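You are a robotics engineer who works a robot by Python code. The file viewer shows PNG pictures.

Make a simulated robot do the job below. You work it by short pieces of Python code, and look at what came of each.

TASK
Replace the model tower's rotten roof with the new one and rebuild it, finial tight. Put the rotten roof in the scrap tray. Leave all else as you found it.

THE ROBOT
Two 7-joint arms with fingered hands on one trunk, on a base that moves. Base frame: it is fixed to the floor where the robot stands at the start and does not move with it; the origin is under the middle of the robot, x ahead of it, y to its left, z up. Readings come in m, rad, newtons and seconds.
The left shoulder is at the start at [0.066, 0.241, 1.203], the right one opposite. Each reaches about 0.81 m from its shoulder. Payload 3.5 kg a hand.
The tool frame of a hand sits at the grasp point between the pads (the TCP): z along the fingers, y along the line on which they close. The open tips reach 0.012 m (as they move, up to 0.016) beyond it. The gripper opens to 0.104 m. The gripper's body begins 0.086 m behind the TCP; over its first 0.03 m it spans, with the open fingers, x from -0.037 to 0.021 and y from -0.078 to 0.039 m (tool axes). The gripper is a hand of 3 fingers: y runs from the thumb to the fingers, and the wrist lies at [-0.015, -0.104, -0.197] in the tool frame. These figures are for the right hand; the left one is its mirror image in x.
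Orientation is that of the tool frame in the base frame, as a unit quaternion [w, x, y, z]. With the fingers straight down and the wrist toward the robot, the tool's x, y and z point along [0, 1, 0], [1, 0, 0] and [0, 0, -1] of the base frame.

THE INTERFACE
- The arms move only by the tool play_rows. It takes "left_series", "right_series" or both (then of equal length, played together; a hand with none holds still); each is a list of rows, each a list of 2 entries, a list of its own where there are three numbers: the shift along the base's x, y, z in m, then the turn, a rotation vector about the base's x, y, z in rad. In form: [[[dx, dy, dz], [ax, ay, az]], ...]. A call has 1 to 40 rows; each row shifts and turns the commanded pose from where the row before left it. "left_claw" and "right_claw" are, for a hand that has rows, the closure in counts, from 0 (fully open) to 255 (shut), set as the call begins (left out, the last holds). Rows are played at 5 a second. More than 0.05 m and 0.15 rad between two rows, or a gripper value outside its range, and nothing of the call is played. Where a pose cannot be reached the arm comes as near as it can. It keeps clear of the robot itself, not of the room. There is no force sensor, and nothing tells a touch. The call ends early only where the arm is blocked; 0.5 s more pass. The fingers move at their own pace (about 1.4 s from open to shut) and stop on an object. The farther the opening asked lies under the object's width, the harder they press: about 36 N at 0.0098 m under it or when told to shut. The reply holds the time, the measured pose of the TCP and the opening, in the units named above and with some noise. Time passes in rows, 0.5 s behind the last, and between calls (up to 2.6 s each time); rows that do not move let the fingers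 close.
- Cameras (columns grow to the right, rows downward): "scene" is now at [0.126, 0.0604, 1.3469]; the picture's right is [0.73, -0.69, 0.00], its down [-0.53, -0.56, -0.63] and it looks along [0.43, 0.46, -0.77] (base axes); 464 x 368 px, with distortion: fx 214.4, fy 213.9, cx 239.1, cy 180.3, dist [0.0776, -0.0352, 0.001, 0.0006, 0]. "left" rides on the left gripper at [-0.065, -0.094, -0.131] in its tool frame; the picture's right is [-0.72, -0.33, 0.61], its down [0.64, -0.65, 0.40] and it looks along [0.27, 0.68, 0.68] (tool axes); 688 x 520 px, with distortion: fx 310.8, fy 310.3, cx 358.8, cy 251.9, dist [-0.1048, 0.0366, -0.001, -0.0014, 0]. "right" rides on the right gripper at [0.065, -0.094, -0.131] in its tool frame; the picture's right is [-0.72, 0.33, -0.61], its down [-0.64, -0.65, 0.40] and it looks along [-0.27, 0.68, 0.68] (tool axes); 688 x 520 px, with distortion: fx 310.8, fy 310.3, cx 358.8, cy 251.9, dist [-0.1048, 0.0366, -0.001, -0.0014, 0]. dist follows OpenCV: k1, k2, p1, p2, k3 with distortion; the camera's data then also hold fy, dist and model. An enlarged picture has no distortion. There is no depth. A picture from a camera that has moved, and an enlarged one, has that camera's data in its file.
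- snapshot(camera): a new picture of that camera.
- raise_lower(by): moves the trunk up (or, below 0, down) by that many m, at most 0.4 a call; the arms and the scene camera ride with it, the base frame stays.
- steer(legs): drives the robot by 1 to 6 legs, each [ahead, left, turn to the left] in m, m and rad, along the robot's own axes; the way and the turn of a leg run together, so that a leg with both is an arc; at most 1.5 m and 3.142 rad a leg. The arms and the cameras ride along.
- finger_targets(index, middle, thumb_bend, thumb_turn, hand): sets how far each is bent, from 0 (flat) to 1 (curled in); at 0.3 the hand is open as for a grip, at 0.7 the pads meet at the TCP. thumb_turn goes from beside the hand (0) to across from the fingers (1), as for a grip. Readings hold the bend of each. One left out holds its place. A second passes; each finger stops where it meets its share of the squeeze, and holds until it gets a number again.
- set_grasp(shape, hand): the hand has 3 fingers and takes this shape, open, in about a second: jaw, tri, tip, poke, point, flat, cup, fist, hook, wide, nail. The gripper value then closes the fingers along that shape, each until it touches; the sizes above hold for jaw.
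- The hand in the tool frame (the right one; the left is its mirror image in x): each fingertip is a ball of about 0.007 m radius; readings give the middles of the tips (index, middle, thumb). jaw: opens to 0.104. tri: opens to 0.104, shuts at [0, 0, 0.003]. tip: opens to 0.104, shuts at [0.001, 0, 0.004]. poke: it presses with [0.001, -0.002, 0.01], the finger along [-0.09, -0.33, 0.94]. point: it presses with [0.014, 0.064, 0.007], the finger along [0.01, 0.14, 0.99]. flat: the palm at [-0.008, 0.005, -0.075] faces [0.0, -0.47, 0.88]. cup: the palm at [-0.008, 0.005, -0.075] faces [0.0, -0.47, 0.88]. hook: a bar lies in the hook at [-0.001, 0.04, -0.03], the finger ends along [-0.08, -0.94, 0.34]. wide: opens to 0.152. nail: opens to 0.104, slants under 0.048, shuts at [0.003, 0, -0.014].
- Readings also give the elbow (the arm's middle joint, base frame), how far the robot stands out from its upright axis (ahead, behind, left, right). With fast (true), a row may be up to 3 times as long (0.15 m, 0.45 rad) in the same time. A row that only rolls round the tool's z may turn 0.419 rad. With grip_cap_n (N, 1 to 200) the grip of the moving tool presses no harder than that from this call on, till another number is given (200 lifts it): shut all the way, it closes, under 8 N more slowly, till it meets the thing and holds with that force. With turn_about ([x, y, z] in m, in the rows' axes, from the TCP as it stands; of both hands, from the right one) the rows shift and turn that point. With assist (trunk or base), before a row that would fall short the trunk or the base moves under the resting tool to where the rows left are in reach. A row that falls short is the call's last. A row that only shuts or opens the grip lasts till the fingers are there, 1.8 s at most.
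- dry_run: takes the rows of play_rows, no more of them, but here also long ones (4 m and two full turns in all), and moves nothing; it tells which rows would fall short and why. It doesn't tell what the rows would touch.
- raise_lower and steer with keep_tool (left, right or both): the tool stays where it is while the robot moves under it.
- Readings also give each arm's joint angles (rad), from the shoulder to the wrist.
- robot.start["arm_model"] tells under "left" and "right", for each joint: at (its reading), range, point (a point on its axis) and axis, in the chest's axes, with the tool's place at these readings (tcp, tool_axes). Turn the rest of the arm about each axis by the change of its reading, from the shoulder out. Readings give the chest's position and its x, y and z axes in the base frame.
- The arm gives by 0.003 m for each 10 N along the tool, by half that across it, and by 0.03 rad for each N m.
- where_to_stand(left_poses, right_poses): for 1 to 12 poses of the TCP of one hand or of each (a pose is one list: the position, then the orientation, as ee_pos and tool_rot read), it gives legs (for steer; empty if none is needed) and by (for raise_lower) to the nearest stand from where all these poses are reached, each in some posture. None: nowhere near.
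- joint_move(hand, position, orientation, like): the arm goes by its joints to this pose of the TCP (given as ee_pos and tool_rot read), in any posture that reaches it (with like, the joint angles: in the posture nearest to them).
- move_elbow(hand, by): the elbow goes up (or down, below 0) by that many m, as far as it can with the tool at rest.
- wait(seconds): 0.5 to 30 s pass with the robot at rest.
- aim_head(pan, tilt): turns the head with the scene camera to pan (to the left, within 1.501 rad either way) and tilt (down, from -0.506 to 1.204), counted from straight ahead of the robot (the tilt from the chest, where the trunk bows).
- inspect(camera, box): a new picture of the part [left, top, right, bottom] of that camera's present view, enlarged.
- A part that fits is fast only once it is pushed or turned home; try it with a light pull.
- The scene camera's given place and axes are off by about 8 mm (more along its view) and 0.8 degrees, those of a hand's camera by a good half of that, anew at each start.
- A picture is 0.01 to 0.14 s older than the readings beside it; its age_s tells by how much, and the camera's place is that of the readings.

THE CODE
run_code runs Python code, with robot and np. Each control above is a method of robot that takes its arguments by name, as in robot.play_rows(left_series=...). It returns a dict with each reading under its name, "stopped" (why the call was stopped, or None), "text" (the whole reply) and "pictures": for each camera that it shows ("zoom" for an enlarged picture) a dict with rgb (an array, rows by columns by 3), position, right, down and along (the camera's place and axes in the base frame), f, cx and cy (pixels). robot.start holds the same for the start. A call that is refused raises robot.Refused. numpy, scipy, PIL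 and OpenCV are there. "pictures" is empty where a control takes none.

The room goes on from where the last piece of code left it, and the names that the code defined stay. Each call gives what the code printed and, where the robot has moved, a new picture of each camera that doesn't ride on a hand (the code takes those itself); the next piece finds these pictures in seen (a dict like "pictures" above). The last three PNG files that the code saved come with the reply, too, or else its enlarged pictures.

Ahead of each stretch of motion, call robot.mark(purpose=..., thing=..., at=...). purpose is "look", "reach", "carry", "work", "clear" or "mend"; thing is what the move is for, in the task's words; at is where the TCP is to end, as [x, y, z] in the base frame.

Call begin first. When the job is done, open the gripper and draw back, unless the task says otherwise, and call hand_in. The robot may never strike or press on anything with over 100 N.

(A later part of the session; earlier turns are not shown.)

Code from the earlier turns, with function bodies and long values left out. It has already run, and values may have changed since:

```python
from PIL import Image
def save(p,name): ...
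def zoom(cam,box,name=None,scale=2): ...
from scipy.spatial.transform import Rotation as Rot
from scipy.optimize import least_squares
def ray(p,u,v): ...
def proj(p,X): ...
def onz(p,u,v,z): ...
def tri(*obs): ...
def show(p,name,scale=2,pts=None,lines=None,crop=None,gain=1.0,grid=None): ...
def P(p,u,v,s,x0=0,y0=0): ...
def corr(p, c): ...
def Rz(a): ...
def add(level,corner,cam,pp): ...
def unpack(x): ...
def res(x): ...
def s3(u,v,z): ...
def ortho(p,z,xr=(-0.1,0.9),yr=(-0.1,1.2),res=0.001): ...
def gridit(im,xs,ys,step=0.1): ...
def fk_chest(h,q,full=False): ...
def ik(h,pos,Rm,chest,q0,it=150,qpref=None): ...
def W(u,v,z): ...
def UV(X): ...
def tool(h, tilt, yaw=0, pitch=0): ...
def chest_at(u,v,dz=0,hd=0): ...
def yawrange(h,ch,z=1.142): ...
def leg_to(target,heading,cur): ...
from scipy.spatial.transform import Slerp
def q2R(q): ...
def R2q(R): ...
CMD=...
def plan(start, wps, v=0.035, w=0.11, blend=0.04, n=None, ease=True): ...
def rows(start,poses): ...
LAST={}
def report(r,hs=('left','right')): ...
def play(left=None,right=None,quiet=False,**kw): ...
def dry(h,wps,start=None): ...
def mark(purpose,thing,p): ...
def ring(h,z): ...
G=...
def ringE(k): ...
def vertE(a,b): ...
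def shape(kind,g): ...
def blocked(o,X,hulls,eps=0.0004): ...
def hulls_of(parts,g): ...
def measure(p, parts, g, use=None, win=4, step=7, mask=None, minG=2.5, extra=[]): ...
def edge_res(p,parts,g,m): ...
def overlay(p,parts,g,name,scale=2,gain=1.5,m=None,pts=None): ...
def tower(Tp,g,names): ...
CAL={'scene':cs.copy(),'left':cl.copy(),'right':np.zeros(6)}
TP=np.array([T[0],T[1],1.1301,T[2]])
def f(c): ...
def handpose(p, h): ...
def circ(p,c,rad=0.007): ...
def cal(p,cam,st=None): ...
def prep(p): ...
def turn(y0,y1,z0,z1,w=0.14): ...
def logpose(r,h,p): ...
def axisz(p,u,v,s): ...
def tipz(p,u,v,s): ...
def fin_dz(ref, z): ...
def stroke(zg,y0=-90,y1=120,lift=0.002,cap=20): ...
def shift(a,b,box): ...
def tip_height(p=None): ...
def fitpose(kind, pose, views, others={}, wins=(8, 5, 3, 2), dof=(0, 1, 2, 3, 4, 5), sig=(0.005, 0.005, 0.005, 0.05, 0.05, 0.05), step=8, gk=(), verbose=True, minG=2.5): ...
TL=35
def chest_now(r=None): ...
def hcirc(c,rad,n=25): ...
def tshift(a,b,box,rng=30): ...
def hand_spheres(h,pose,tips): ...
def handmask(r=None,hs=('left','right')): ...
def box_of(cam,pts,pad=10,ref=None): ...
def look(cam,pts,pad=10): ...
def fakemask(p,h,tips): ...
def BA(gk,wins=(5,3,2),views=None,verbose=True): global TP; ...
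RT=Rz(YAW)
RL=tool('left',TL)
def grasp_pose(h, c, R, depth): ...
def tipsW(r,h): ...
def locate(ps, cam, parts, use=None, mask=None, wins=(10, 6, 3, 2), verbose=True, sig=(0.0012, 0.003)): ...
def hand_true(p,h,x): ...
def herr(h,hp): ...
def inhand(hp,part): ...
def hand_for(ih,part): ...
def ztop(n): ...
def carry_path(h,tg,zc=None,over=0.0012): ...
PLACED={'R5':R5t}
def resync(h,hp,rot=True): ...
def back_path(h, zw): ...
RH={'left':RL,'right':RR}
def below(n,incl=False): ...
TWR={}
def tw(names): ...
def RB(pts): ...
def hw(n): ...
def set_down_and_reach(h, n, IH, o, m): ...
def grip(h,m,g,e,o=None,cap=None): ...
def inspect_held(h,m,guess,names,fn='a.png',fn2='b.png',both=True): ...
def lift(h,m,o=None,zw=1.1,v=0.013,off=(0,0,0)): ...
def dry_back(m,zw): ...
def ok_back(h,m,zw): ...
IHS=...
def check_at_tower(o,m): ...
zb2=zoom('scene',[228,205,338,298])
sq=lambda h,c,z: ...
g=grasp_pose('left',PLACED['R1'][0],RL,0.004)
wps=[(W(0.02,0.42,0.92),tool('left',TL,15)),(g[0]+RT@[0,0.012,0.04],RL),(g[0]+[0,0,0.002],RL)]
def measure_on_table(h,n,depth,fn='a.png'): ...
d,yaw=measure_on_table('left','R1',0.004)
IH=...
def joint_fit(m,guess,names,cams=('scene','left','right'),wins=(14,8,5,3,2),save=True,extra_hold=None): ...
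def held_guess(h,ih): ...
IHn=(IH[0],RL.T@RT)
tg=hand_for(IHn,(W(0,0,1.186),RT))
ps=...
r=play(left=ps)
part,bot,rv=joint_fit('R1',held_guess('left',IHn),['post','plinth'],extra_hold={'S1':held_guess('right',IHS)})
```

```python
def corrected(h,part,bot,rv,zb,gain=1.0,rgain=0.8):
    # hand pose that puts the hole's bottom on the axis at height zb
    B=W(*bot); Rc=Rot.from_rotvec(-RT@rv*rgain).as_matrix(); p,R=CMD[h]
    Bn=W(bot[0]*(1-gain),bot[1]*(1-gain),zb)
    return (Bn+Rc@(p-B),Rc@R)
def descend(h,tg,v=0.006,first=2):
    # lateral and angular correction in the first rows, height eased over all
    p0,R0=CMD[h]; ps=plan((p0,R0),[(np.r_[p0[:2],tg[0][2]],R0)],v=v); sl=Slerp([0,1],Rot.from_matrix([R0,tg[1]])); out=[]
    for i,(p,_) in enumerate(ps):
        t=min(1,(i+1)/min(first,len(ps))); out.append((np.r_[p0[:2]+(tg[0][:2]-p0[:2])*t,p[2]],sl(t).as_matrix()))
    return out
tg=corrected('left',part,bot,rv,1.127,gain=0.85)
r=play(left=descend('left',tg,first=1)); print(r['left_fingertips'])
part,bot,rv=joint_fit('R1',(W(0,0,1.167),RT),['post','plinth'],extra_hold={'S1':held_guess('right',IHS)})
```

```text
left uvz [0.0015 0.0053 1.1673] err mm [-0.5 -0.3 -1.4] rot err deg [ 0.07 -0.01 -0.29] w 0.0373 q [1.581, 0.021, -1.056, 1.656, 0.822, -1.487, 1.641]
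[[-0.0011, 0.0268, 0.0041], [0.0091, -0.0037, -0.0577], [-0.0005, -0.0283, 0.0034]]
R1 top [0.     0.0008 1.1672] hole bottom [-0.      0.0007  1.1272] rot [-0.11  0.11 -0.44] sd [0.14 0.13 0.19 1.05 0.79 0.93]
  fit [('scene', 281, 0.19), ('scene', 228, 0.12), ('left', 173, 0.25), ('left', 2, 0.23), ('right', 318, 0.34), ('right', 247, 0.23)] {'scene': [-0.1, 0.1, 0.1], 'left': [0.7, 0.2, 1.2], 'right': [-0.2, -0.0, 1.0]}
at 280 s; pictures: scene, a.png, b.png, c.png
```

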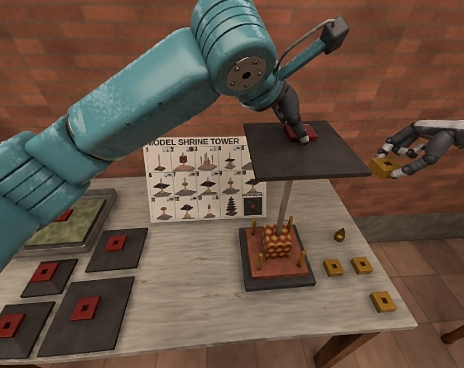

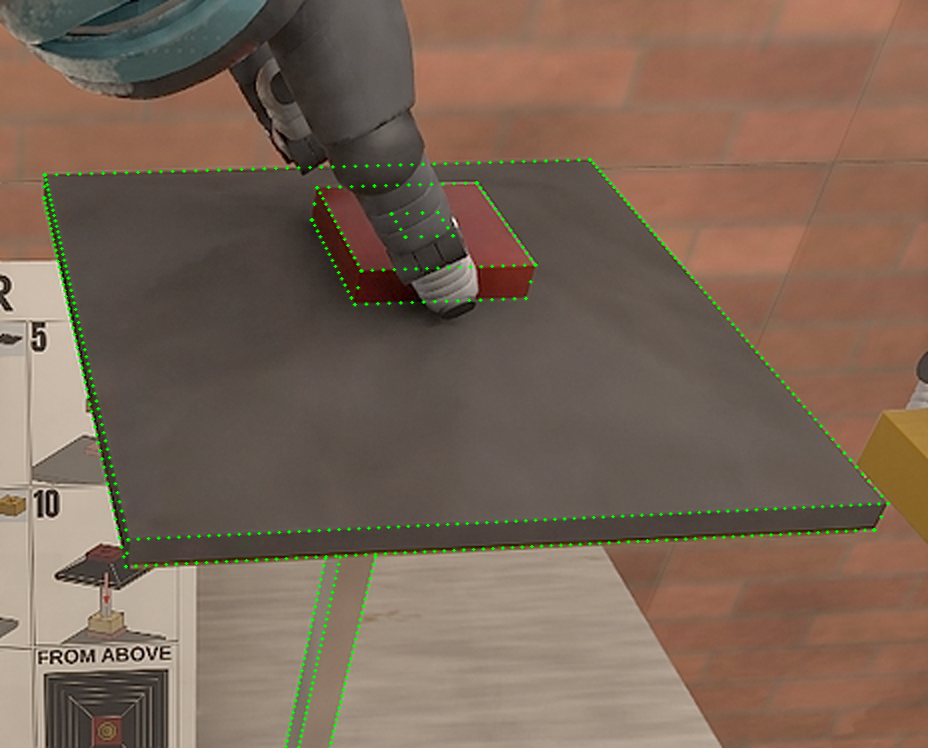

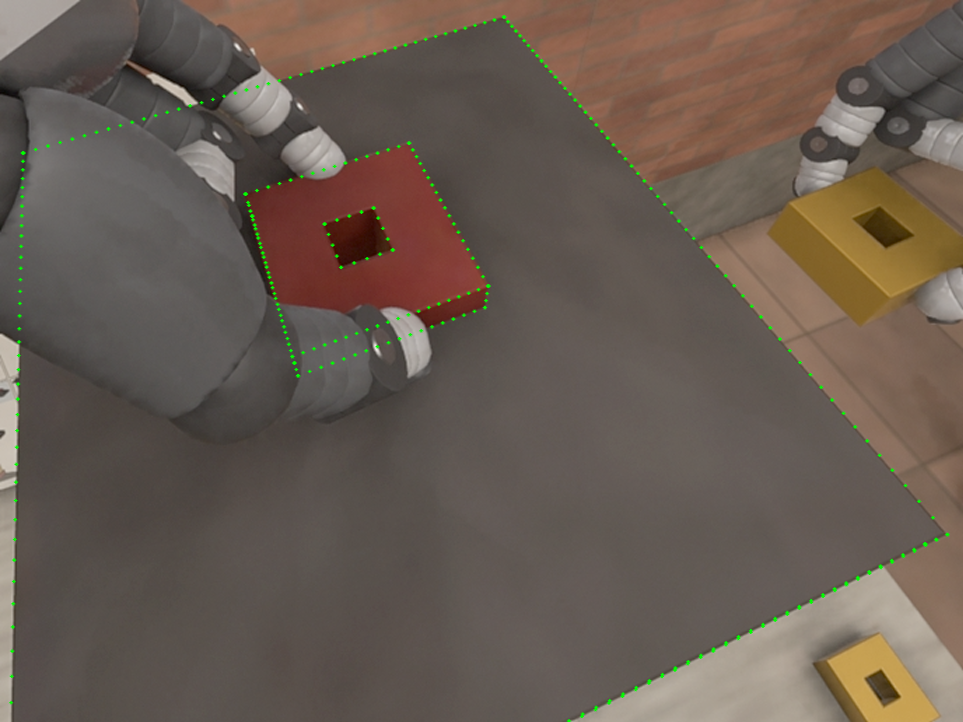

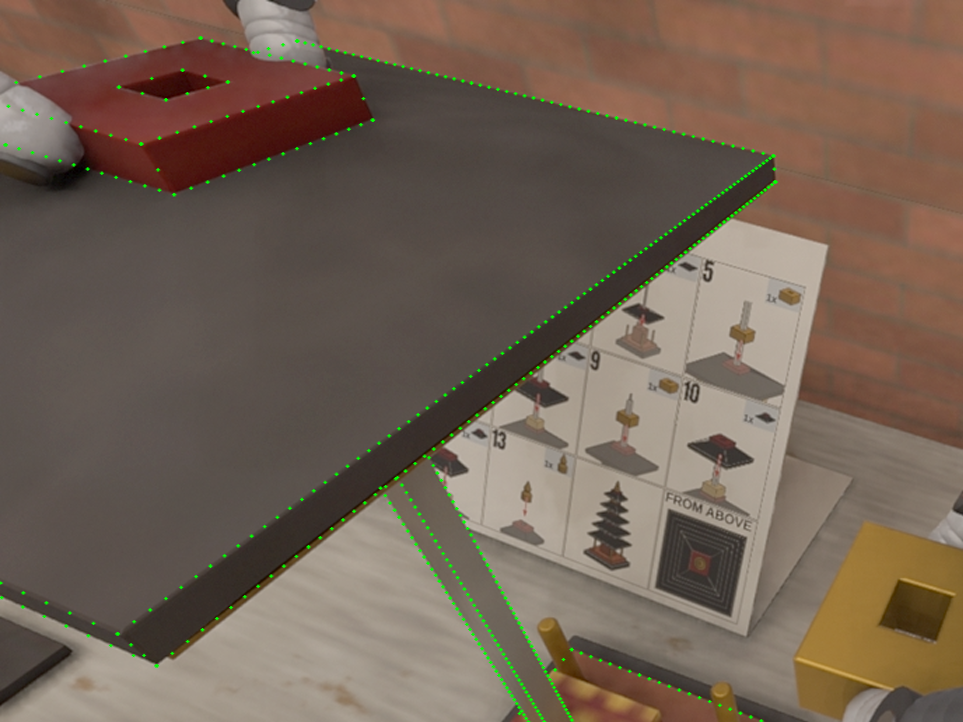

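```python
tg=corrected('left',part,bot,rv,1.112,gain=0.7)
r=play(left=descend('left',tg,v=0.004,first=1)); print(r['left_fingertips'])
part,bot,rv=joint_fit('R1',(W(0,0,1.152),RT),['post','plinth'],extra_hold={'S1':held_guess('right',IHS)},save=False)
```

```text
left uvz [0.0016 0.0054 1.1542] err mm [-0.4  0.4  0.7] rot err deg [ 0.05 -0.02 -0.11] w 0.0373 q [1.552, 0.028, -1.075, 1.674, 0.792, -1.477, 1.656]
[[-0.0011, 0.0268, 0.0041], [0.0091, -0.0037, -0.0577], [-0.0005, -0.0283, 0.0034]]
R1 top [0.0008 0.0008 1.1524] hole bottom [0.0007 0.0009 1.1124] rot [0.15 0.1  0.16] sd [0.14 0.13 0.19 1.06 0.8  0.89]
  fit [('scene', 288, 0.23), ('scene', 229, 0.13), ('left', 173, 0.24), ('left', 2, 0.09), ('right', 352, 0.3), ('right', 249, 0.26)] {'scene': [-0.1, 0.1, -0.0], 'left': [1.6, 1.2, 1.5], 'right': [-0.6, -0.2, 1.1]}
at 282 s; pictures: scene, 367_zoom.png, 369_zoom.png, 370_zoom.png
```

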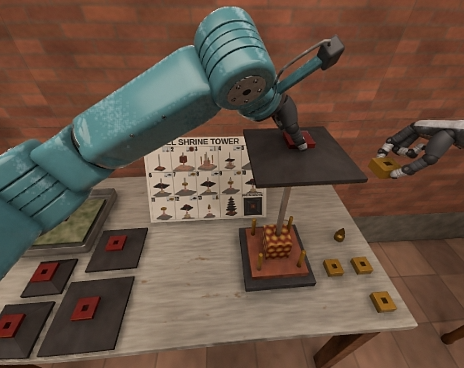

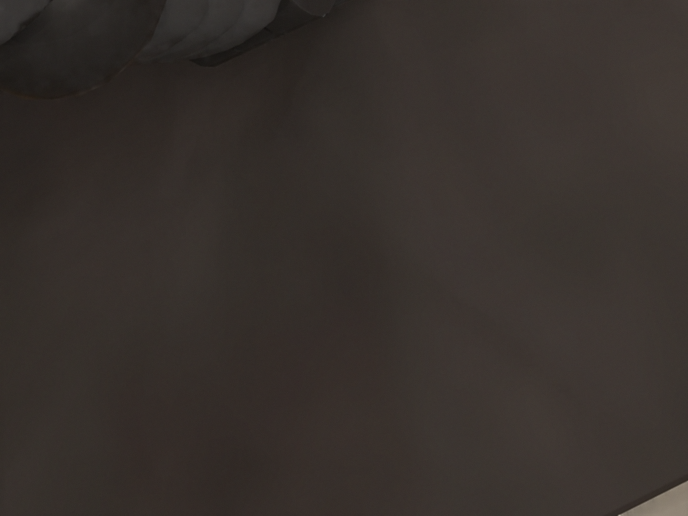

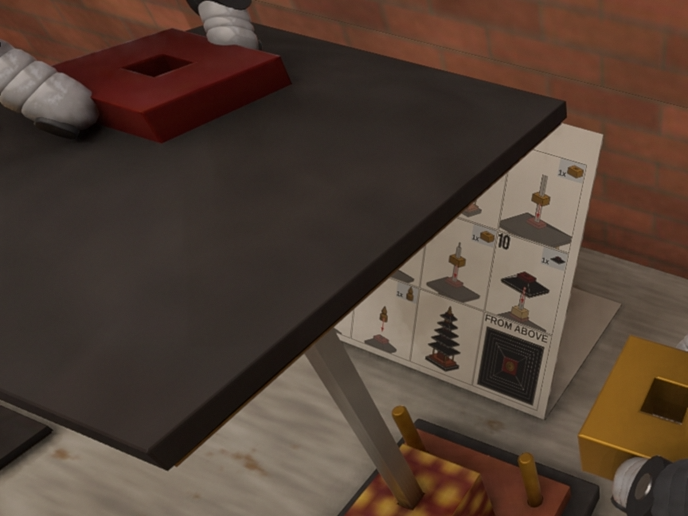

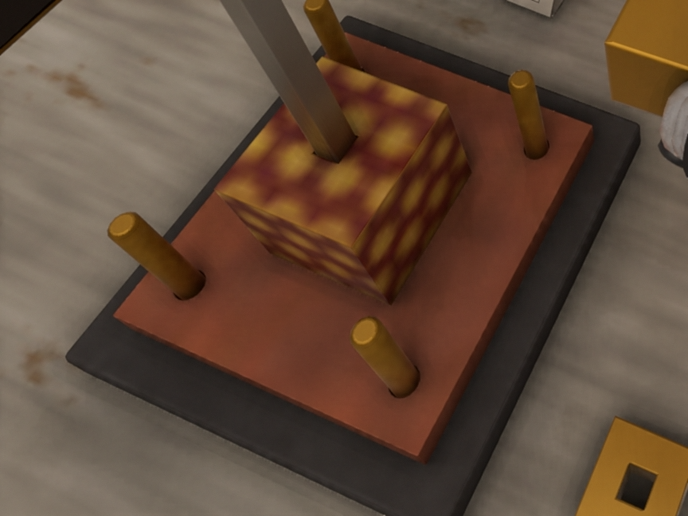

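```python
zb=ztop('R1')-0.040
tg=corrected('left',part,bot,rv,zb+0.006,gain=0.8)
r=play(left=descend('left',tg,v=0.015,first=2)); print(r['left_fingertips'])
part,bot,rv=joint_fit('R1',(W(0,0,ztop('R1')+0.006),RT),['post','plinth'],extra_hold={'S1':held_guess('right',IHS)},save=False)
if abs(bot[2]-zb-0.006)<0.003 and np.abs(rv).max()<0.05:
    tg=corrected('left',part,bot,rv,zb-0.0015,gain=0.7)
    r=play(left=descend('left',tg,v=0.003,first=1)); print(r['left_fingertips'])
    part,bot,rv=joint_fit('R1',(W(0,0,ztop('R1')),RT),['post','plinth'],extra_hold={'S1':held_guess('right',IHS)}); print(ztop('R1'))
```

```text
left uvz [0.0013 0.0031 0.8894] err mm [-0.1 -1.3  1.2] rot err deg [0.17 0.06 0.02] w 0.0375 q [1.086, 0.108, -1.391, 1.569, 0.319, -1.03, 1.759]
[[-0.0011, 0.0268, 0.0041], [0.0091, -0.0037, -0.0577], [-0.0005, -0.0283, 0.0034]]
R1 top [ 0.0002 -0.0009  0.891 ] hole bottom [ 0.0002 -0.0005  0.851 ] rot [ 0.62  0.02 -0.01] sd [0.08 0.07 0.19 1.18 1.27 0.76]
  fit [('scene', 244, 0.15), ('scene', 232, 0.16), ('left', 203, 0.29), ('left', 109, 0.35), ('right', 349, 0.29), ('right', 329, 0.27)] {'scene': [-0.1, -0.1, -0.1], 'left': [0.0, -1.4, -0.6], 'right': [0.3, -0.0, 0.3]}
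at 286 s; pictures: scene, 378_zoom.png, 380_zoom.png, 381_zoom.png
```

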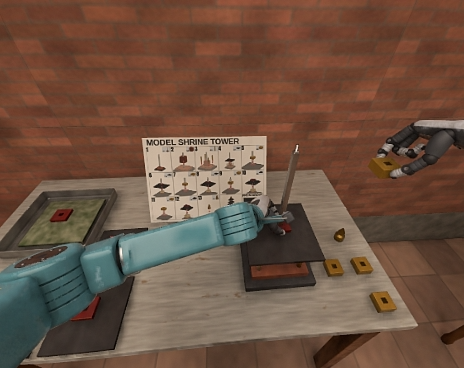

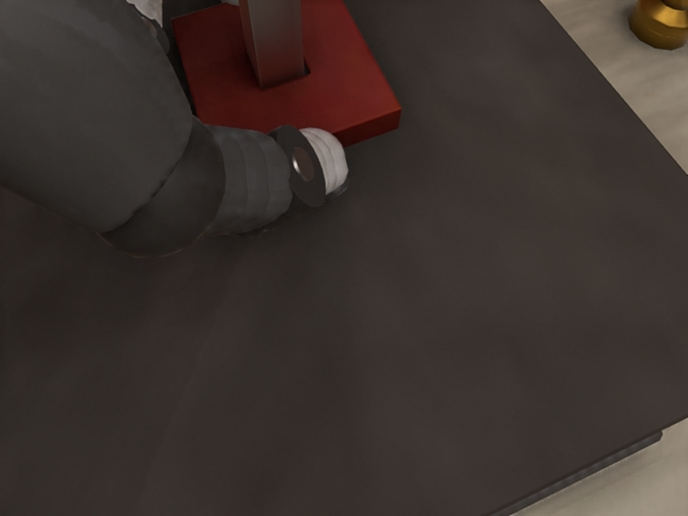

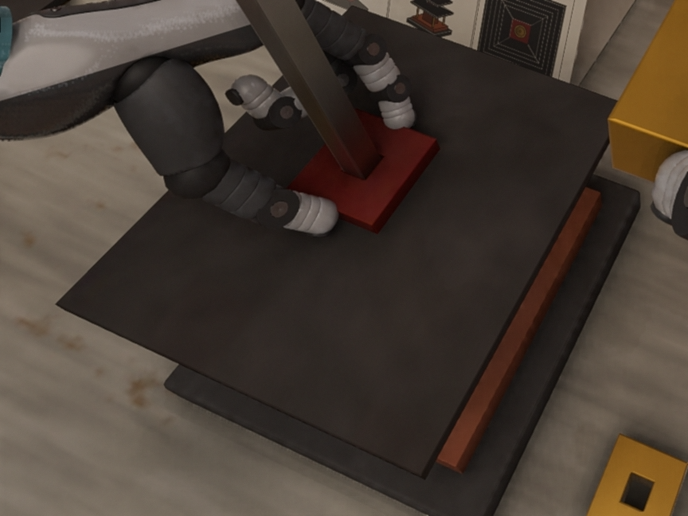

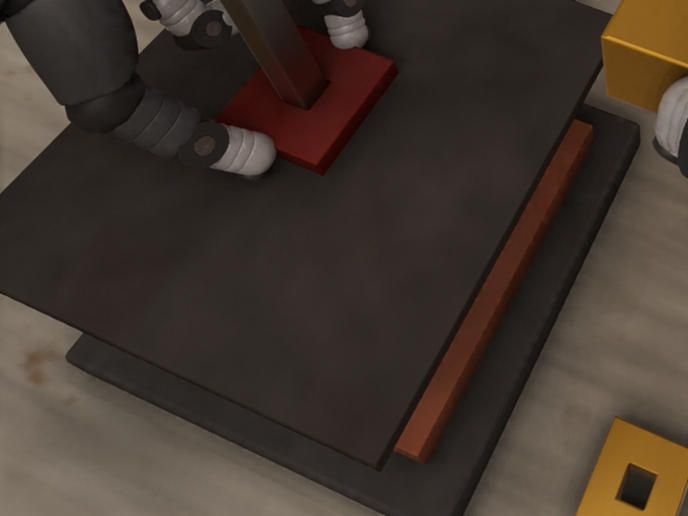

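```python
zc2=cal(zb2,'scene'); zpl=TP[2]+G['zb']
def vertical(b,t):
    B=onz(*P(zc2,*b,3),zpl); zs=np.arange(zpl,zpl+0.12,0.0002); q=proj(zc2,[np.r_[B[:2],z] for z in zs]); d=np.linalg.norm(q-np.array(P(zc2,*t,3)[1:]),axis=1); return UV(B),zs[d.argmin()],d.min()
for b,t in [((405,771),(430,603)),((886,729),(951,561)),((334,352),(350,178)),((488,663),(517,492)),((762,641),(814,470))]: print(vertical(b,t))
IHc,pp=inspect_held('left','R1',part,['post','plinth'],both=False)
```

```text
(array([-0.0588,  0.0578,  0.766 ]), np.float64(0.8404435575589697), np.float64(0.37555365915915034))
(array([-0.0587, -0.0577,  0.766 ]), np.float64(0.8400435575589698), np.float64(0.4617273817295472))
(array([0.0574, 0.0577, 0.766 ]), np.float64(0.8392435575589698), np.float64(0.3281233425408451))
(array([-0.0338,  0.0334,  0.766 ]), np.float64(0.8402435575589697), np.float64(1.0281358273435819))
(array([-0.034 , -0.0342,  0.766 ]), np.float64(0.8402435575589697), np.float64(0.79941156581087))
R1 uvz [-0.0004 -0.0006  0.8895] rot [0.7  0.03 0.06] sd [0.11 0.12 0.13 1.75 1.78 1.28] [(169, 0.24)] {}
in hand [-0.4 -3.7  0.1]
at 286 s; pictures: a.png
```

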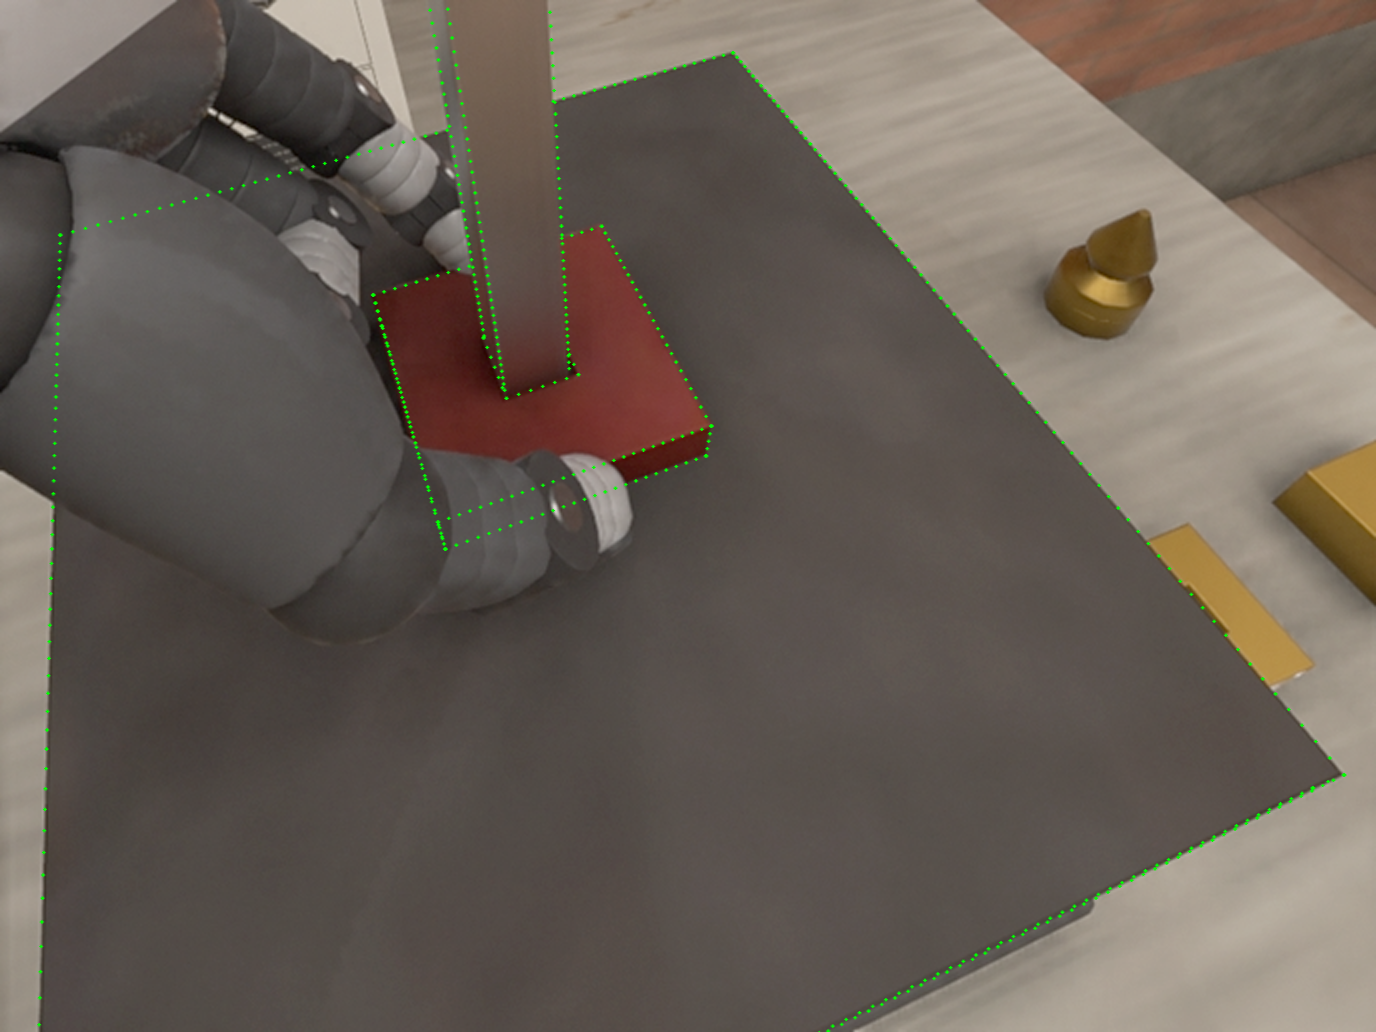

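```python
tg=corrected('left',part,bot,rv,zb-0.0015,gain=0.7)
r=play(left=descend('left',tg,v=0.004,first=1)); print(r['left_fingertips'])
part,bot,rv=joint_fit('R1',(W(0,0,ztop('R1')),RT),['post','plinth'],extra_hold={'S1':held_guess('right',IHS)}); print(ztop('R1'))
```

```text
left uvz [-0.0004  0.0025  0.8877] err mm [-1.6 -2.6 10.9] rot err deg [-0.81  0.12 -0.28] w 0.0208 q [1.079, 0.112, -1.4, 1.559, 0.309, -0.99, 1.775]
[[-0.0029, 0.01, 0.0011], [0.0082, -0.0029, -0.0584], [-0.0021, -0.02, 0.0021]]
R1 top [0.0006 0.     0.8815] hole bottom [0.0006 0.0001 0.8415] rot [0.11 0.06 1.54] sd [0.08 0.07 0.19 1.19 1.29 0.77]
  fit [('scene', 254, 0.14), ('scene', 247, 0.13), ('left', 191, 0.28), ('left', 107, 0.35), ('right', 346, 0.24), ('right', 322, 0.19)] {'scene': [-0.1, -0.0, -0.2], 'left': [1.2, -0.3, -0.5], 'right': [0.6, -0.3, -1.2]}
0.8811496367705618
at 288 s; pictures: scene, a.png, b.png, c.png
```

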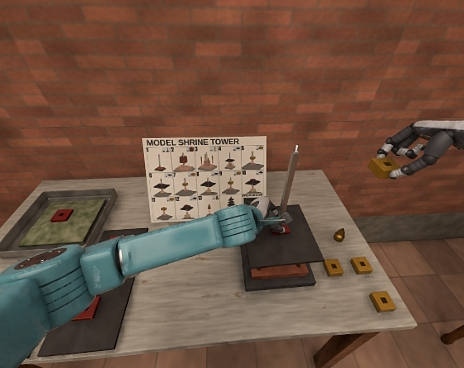

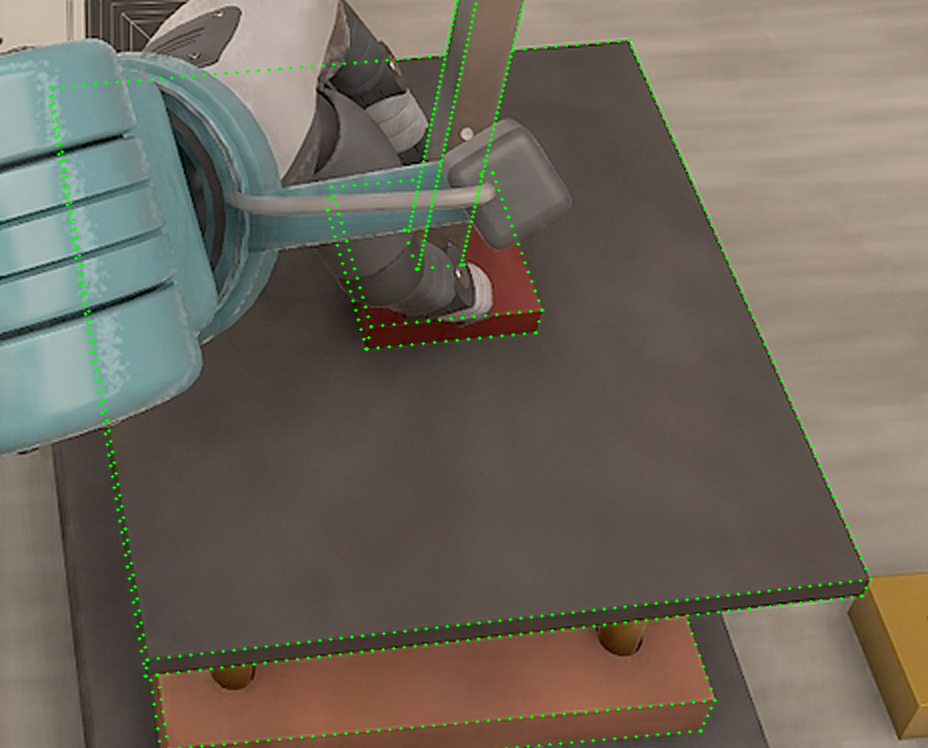

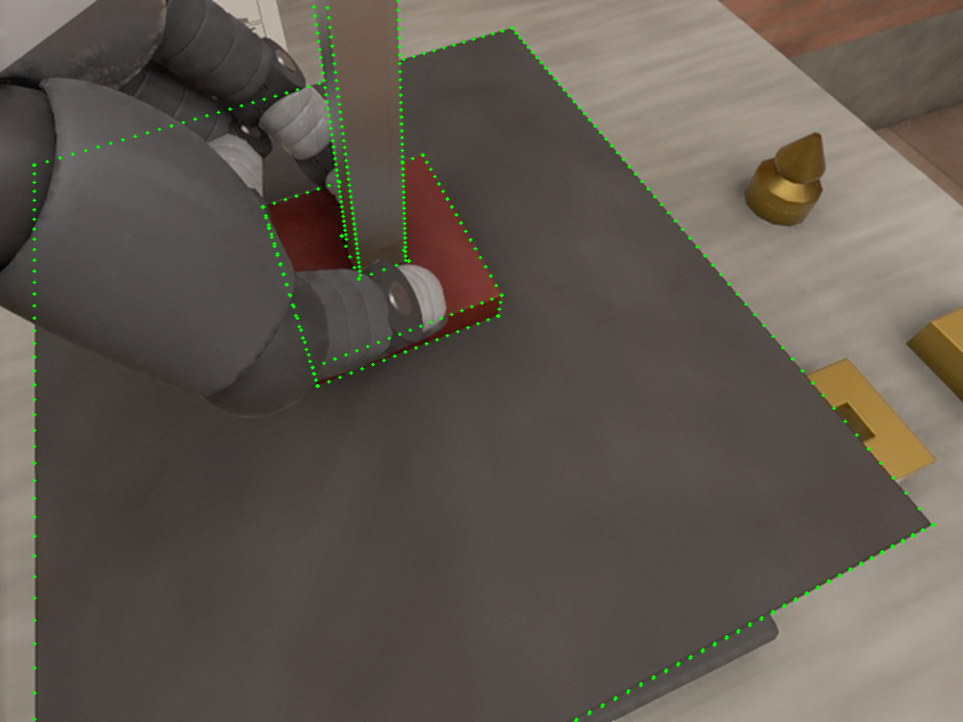

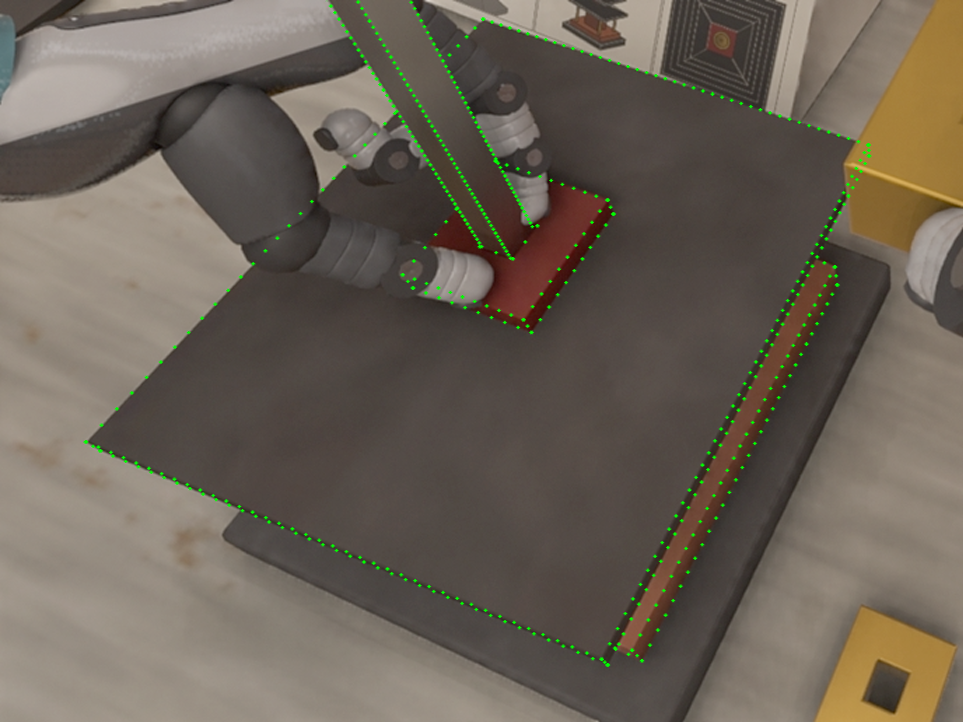

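```python
mark('clear','new roof',W(0,0.03,0.925))
a=CMD['left']
r=play(left=[(a[0]+[0,0,0.012],a[1]),(a[0]+[0,0,0.02],a[1]),(a[0]+RT@[0,0.004,0.027],RL),(a[0]+RT@[0,0.01,0.035],RL)],left_claw=92); print(r['left_fingertips'])
part,bot,rv=joint_fit('R1',part,['post','plinth'],extra_hold={'S1':held_guess('right',IHS)},wins=(5,3,2)); TWR['R1']=part
```

```text
left uvz [-0.0012  0.0151  0.9129] err mm [-2.4  0.1  1.1] rot err deg [-0.03 -0.18  0.2 ] w 0.0567 q [1.126, 0.147, -1.37, 1.642, 0.386, -1.089, 1.731]
[[-0.0008, 0.0368, 0.0039], [0.0079, -0.0038, -0.0502], [0.0, -0.0384, 0.0041]]
R1 top [0.0006 0.0002 0.8815] hole bottom [0.0006 0.0002 0.8415] rot [0.05 0.03 1.37] sd [0.08 0.07 0.18 1.13 1.28 0.76]
  fit [('scene', 262, 0.16), ('scene', 257, 0.15), ('left', 217, 0.33), ('left', 169, 0.35), ('right', 362, 0.28), ('right', 352, 0.26)] {'scene': [-0.1, -0.0, -0.3], 'left': [0.4, 0.0, -0.2], 'right': [0.3, 0.4, -1.5]}
at 290 s; pictures: scene, a.png, b.png, c.png
```

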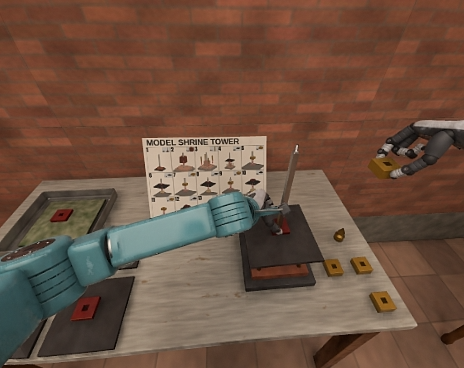

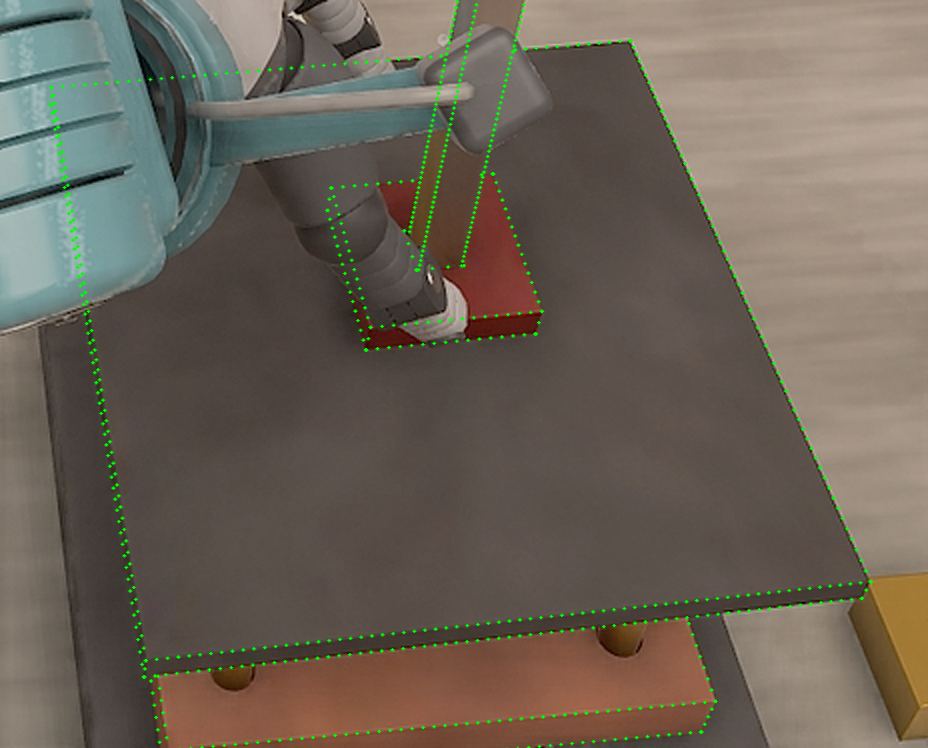

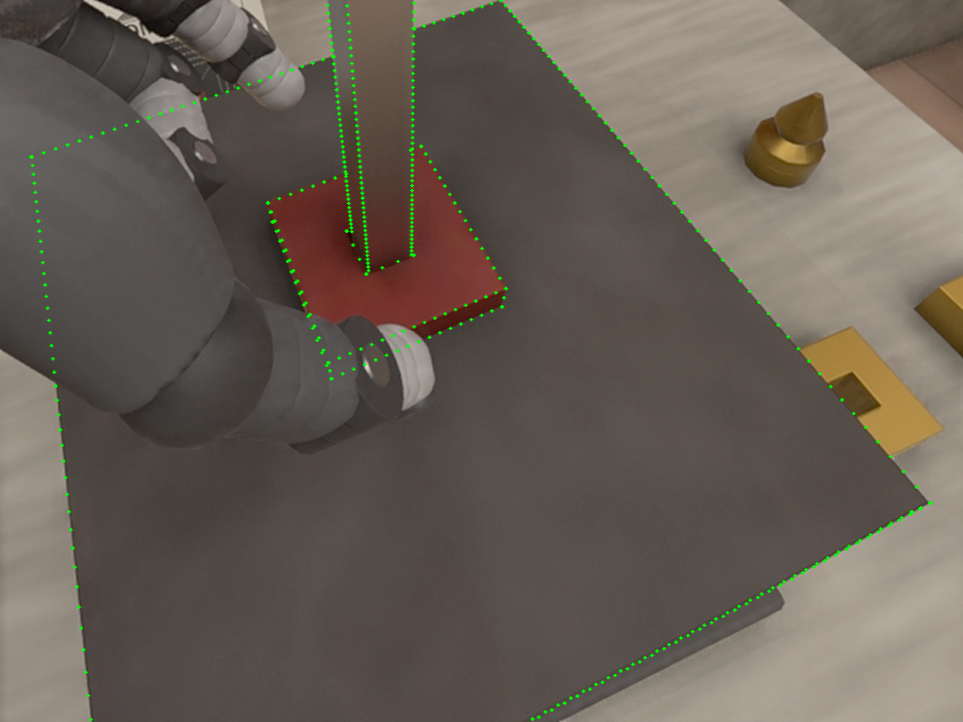

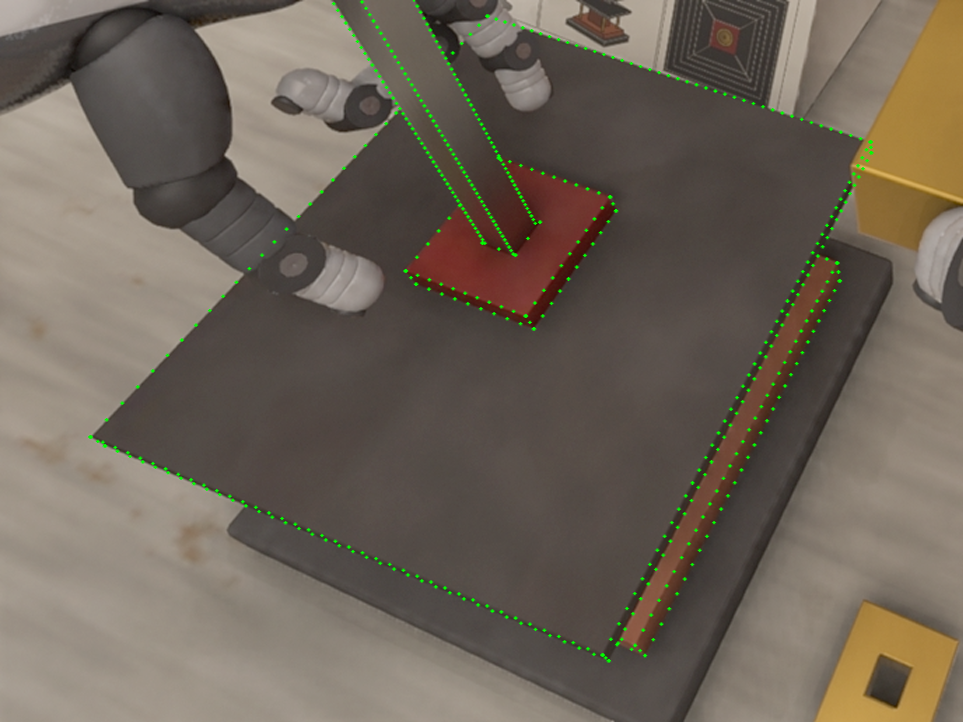

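```python
for c,fn in (('scene','a.png'),('left','b.png'),('right','c.png')):
    p=robot.snapshot(camera=c)['pictures'][c]
    im=Image.fromarray(p['rgb']); s=2 if c=='scene' else 1.4
    im.resize((int(im.width*s),int(im.height*s)),Image.LANCZOS).save(fn)
```

```text
at 290 s; pictures: a.png, b.png, c.png
```

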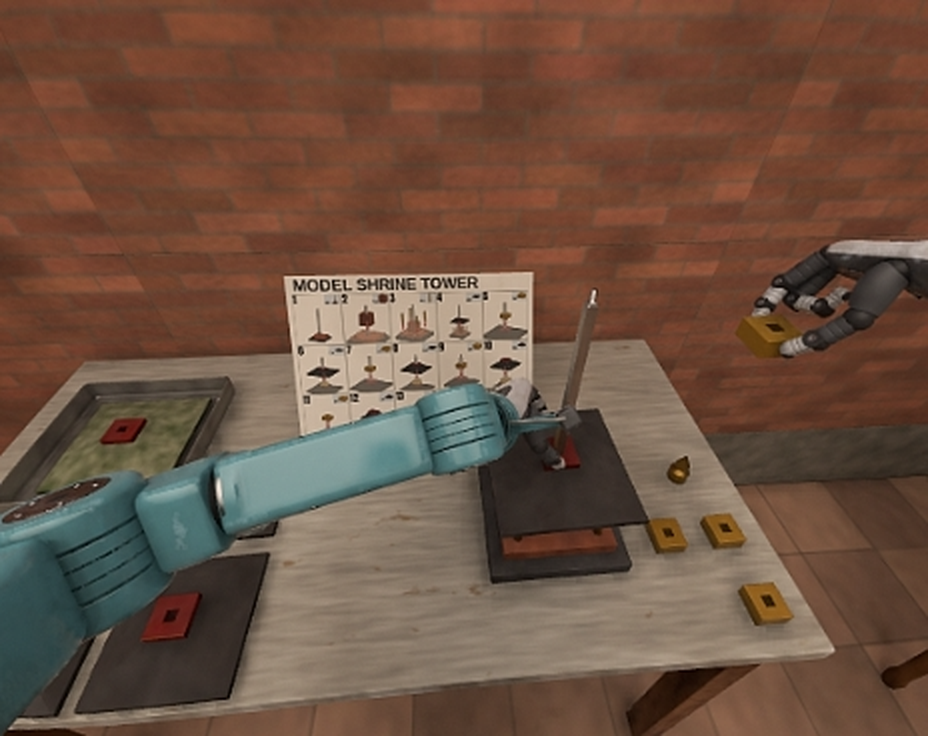

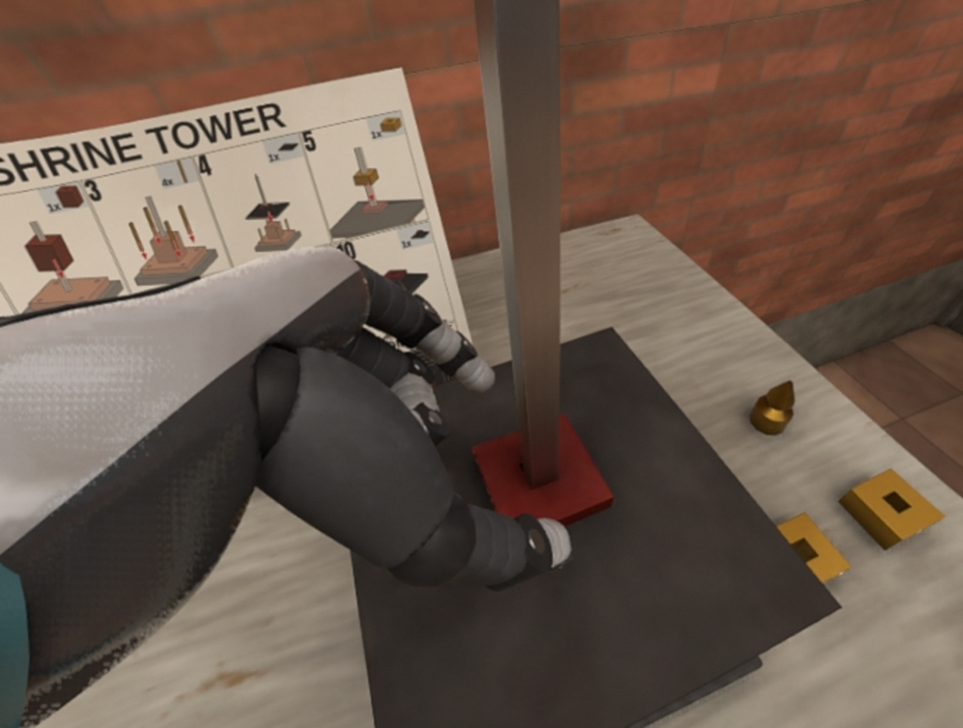

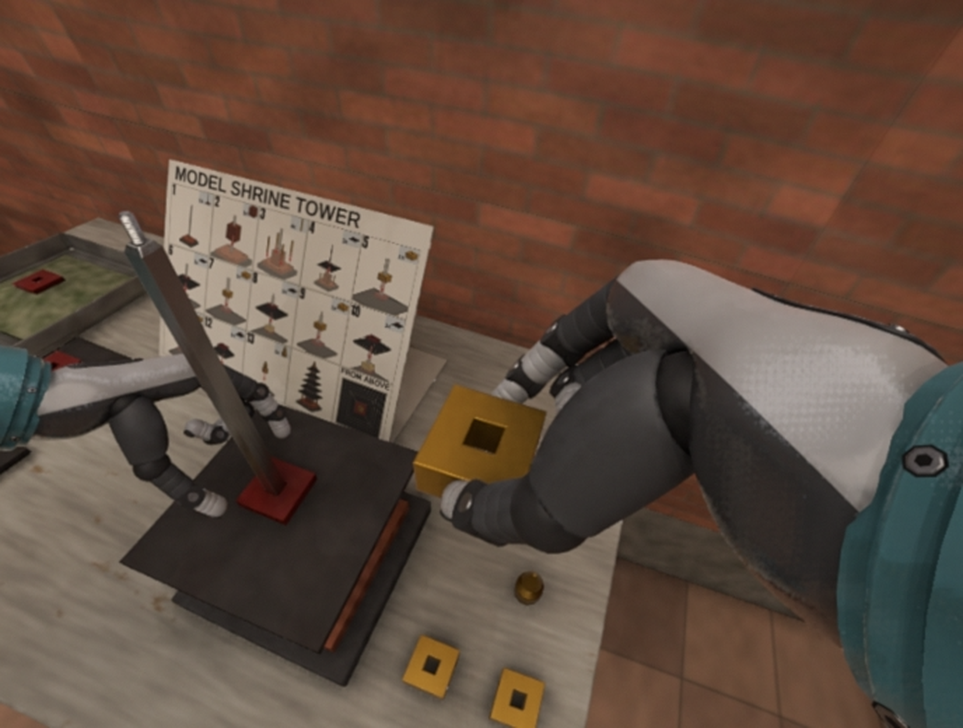

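```python
def to_roof_path(n,depth,over=0.002):
    a,R=CMD['left']; A=UV(a); g=grasp_pose('left',PLACED[n][0],RL,depth); B=UV(g[0])
    zc=max(A[2]+0.02,0.87)
    wps=[(W(A[0]-0.003,A[1]+0.07,A[2]+0.025),RL),(W(B[0]*0.6,0.30,max(min(zc,0.98),0.87)),RL),(g[0]+[0,0,0.06],RL),(g[0]+[0,0,over],RL)]
    return plan(CMD['left'],wps,v=0.04,blend=0.06),g
def over_post_path(h,ih,ztopp):
    tg=hand_for(ih,(W(0,0,ztopp),RT)); a,R=CMD[h]; A=UV(a); s=1 if h=='left' else -1
    wps=[(W(A[0]*0.6,s*(0.15 if h=='left' else 0.10),tg[0][2]+0.008),tg[1]),tg]
    return plan(CMD[h],wps,v=0.03,blend=0.04),tg
pl,g=to_roof_path('R2',0.005)
pr,tg=over_post_path('right',IHS,1.168)
print(len(pl),len(pr)); print([UV(p).round(3).tolist() for p,_ in pl]); print([UV(p).round(3).tolist() for p,_ in pr])
dry('left',pl); dry('right',pr)
```

```text
17 10
[[0.001, 0.026, 0.916], [-0.0, 0.052, 0.925], [-0.005, 0.089, 0.934], [-0.014, 0.127, 0.936], [-0.026, 0.165, 0.935], [-0.037, 0.202, 0.934], [-0.049, 0.24, 0.933], [-0.059, 0.277, 0.93], [-0.069, 0.313, 0.92], [-0.077, 0.348, 0.905], [-0.085, 0.381, 0.886], [-0.092, 0.415, 0.867], [-0.1, 0.449, 0.848], [-0.107, 0.482, 0.828], [-0.111, 0.499, 0.8], [-0.111, 0.5, 0.772], [-0.111, 0.5, 0.761]]
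[[-0.019, -0.184, 1.096], [-0.018, -0.17, 1.108], [-0.016, -0.149, 1.127], [-0.015, -0.129, 1.145], [-0.013, -0.107, 1.16], [-0.01, -0.083, 1.168], [-0.007, -0.057, 1.168], [-0.004, -0.03, 1.166], [-0.002, -0.011, 1.164], [-0.001, -0.002, 1.164]]
every row is in reach
left fingertips at the last pose, as now bent (base frame): [[0.178, 0.834, 0.759], [0.125, 0.857, 0.797], [0.101, 0.811, 0.759]]
every row is in reach
right fingertips at the last pose, as now bent (base frame): [[0.419, 0.389, 1.162], [0.406, 0.339, 1.207], [0.371, 0.373, 1.161]]
at 290 s; pictures: scene
```

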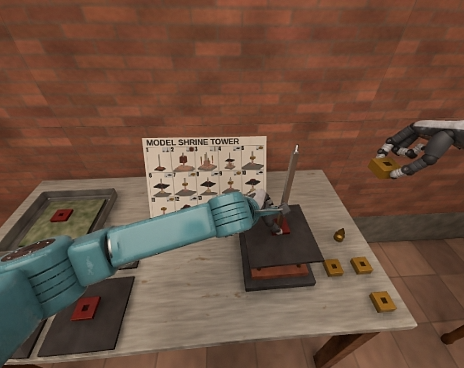

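```python
mark('reach','second roof (while the first spacer goes over the post)',pl[-1][0])
r=play(left=pl,right=[CMD['right']]*5+pr)
d,yaw=measure_on_table('left','R2',0.005)
```

```text
left uvz [-0.1139  0.4995  0.7608] err mm [-2.9 -0.8  0.2] rot err deg [-0.01 -0.03  0.15] w 0.0649 q [0.213, 1.34, -0.908, 1.703, 2.8, -0.168, -0.963]
right uvz [-0.0028 -0.0046  1.1637] err mm [-1.7 -2.2  0.1] rot err deg [ 0.25 -0.08 -0.38] w 0.0362 q [1.182, 0.787, -0.459, 2.084, 1.229, -1.541, 1.19]
R2 uvz [-0.1114  0.4982  0.7606] rot [ 0.25 -0.14 -0.17] sd [0.07 0.1  0.12 1.81 1.62 0.97] [(221, 0.11)] {}
shift needed [ 3.72  0.3  -3.86] yaw -0.17
at 295 s; pictures: scene, a.png
```

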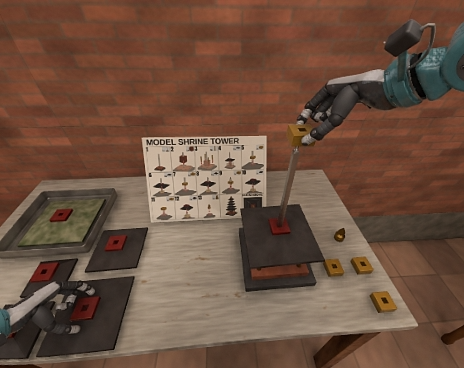

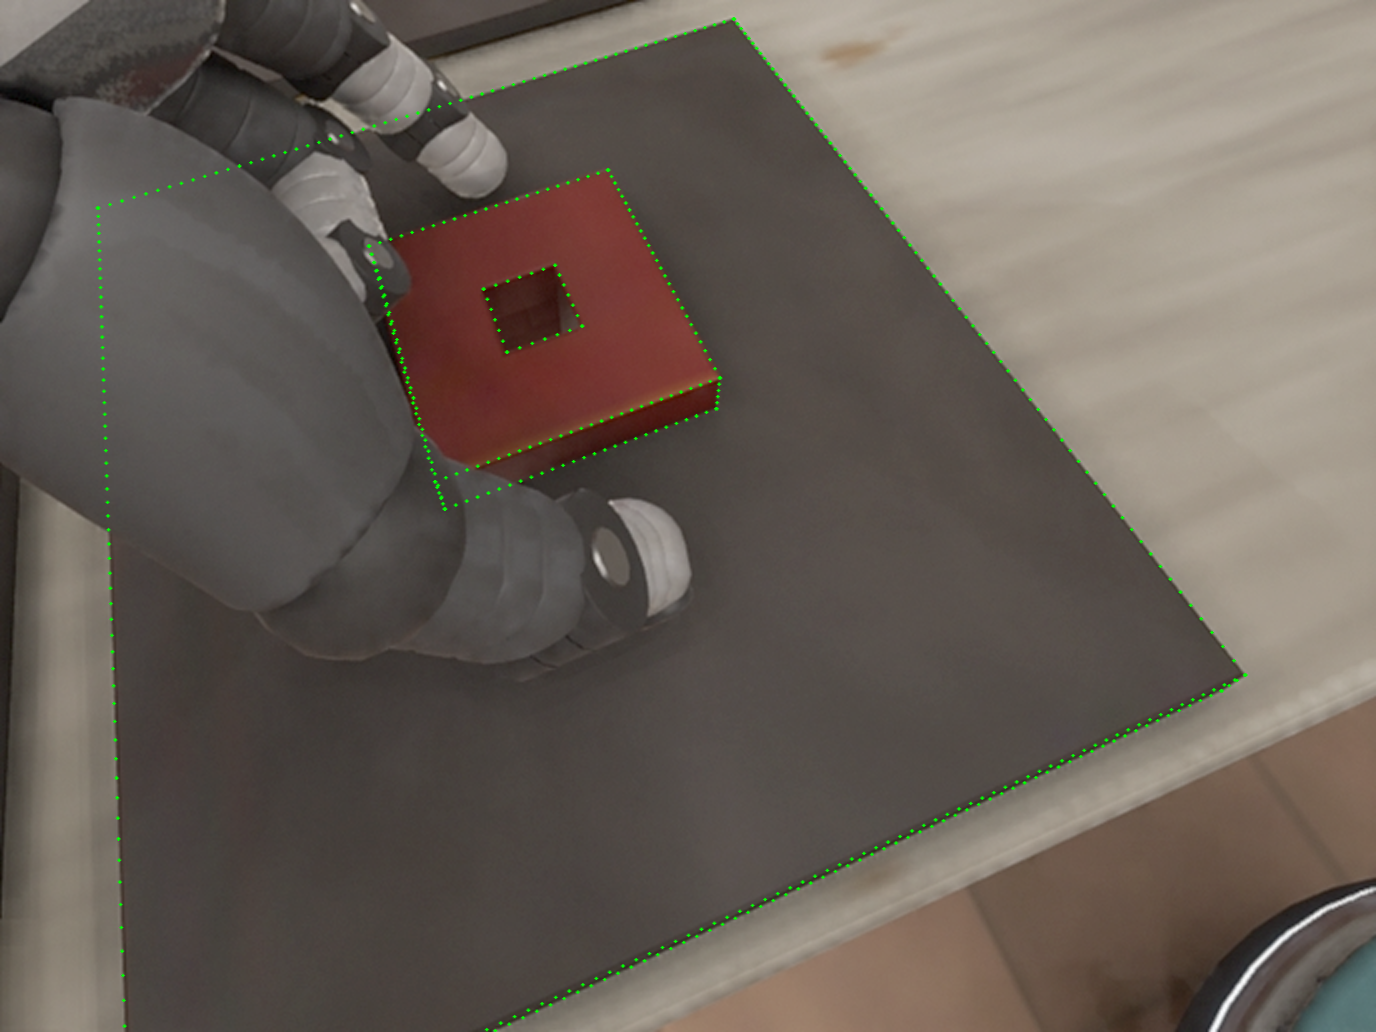

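```python
def pick(h,n,d,cap,thing,lift=(0.003,0.008,0.014,0.02)):
    p,R=CMD[h]; g=(p+d,R); mark('reach',thing,g[0])
    r=play(**{h:[(p+d*0.6,R),g]},quiet=True)
    r=play(**{h:[g]},**{h+'_claw':255},grip_cap_n=cap)
    mark('carry',thing,g[0]+[0,0,lift[-1]])
    r=play(**{h:[(g[0]+[0,0,z],R) for z in lift]})
    return g
g=pick('left','R2',d,17,'second roof')
IHL,part=inspect_held('left','R2',(PLACED['R2'][0]+[0,0,0.02],PLACED['R2'][1]),below('S1'),both=False)
print(LAST['r']['left_fingertips'])
```

```text
left uvz [-0.1085  0.4996  0.7597] err mm [-1.1 -1.   3. ] rot err deg [-0.02 -0.26 -0.04] w 0.0444 q [0.208, 1.309, -0.88, 1.674, 2.681, -0.182, -0.862]
left uvz [-0.1082  0.5003  0.7779] err mm [-0.9 -0.3  1.2] rot err deg [0.11 0.05 0.19] w 0.0404 q [0.182, 1.356, -0.838, 1.731, 2.573, -0.173, -0.724]
R2 uvz [-0.1113  0.4996  0.7787] rot [ 0.05 -0.05 -0.13] sd [0.08 0.1  0.12 1.78 1.63 1.03] [(202, 0.25)] {}
in hand [-2.7 -0.7  0.1]
[[-0.0001, 0.0249, 0.004], [0.0078, -0.0038, -0.0534], [0.0, -0.0314, 0.0034]]
at 298 s; pictures: scene, a.png
```

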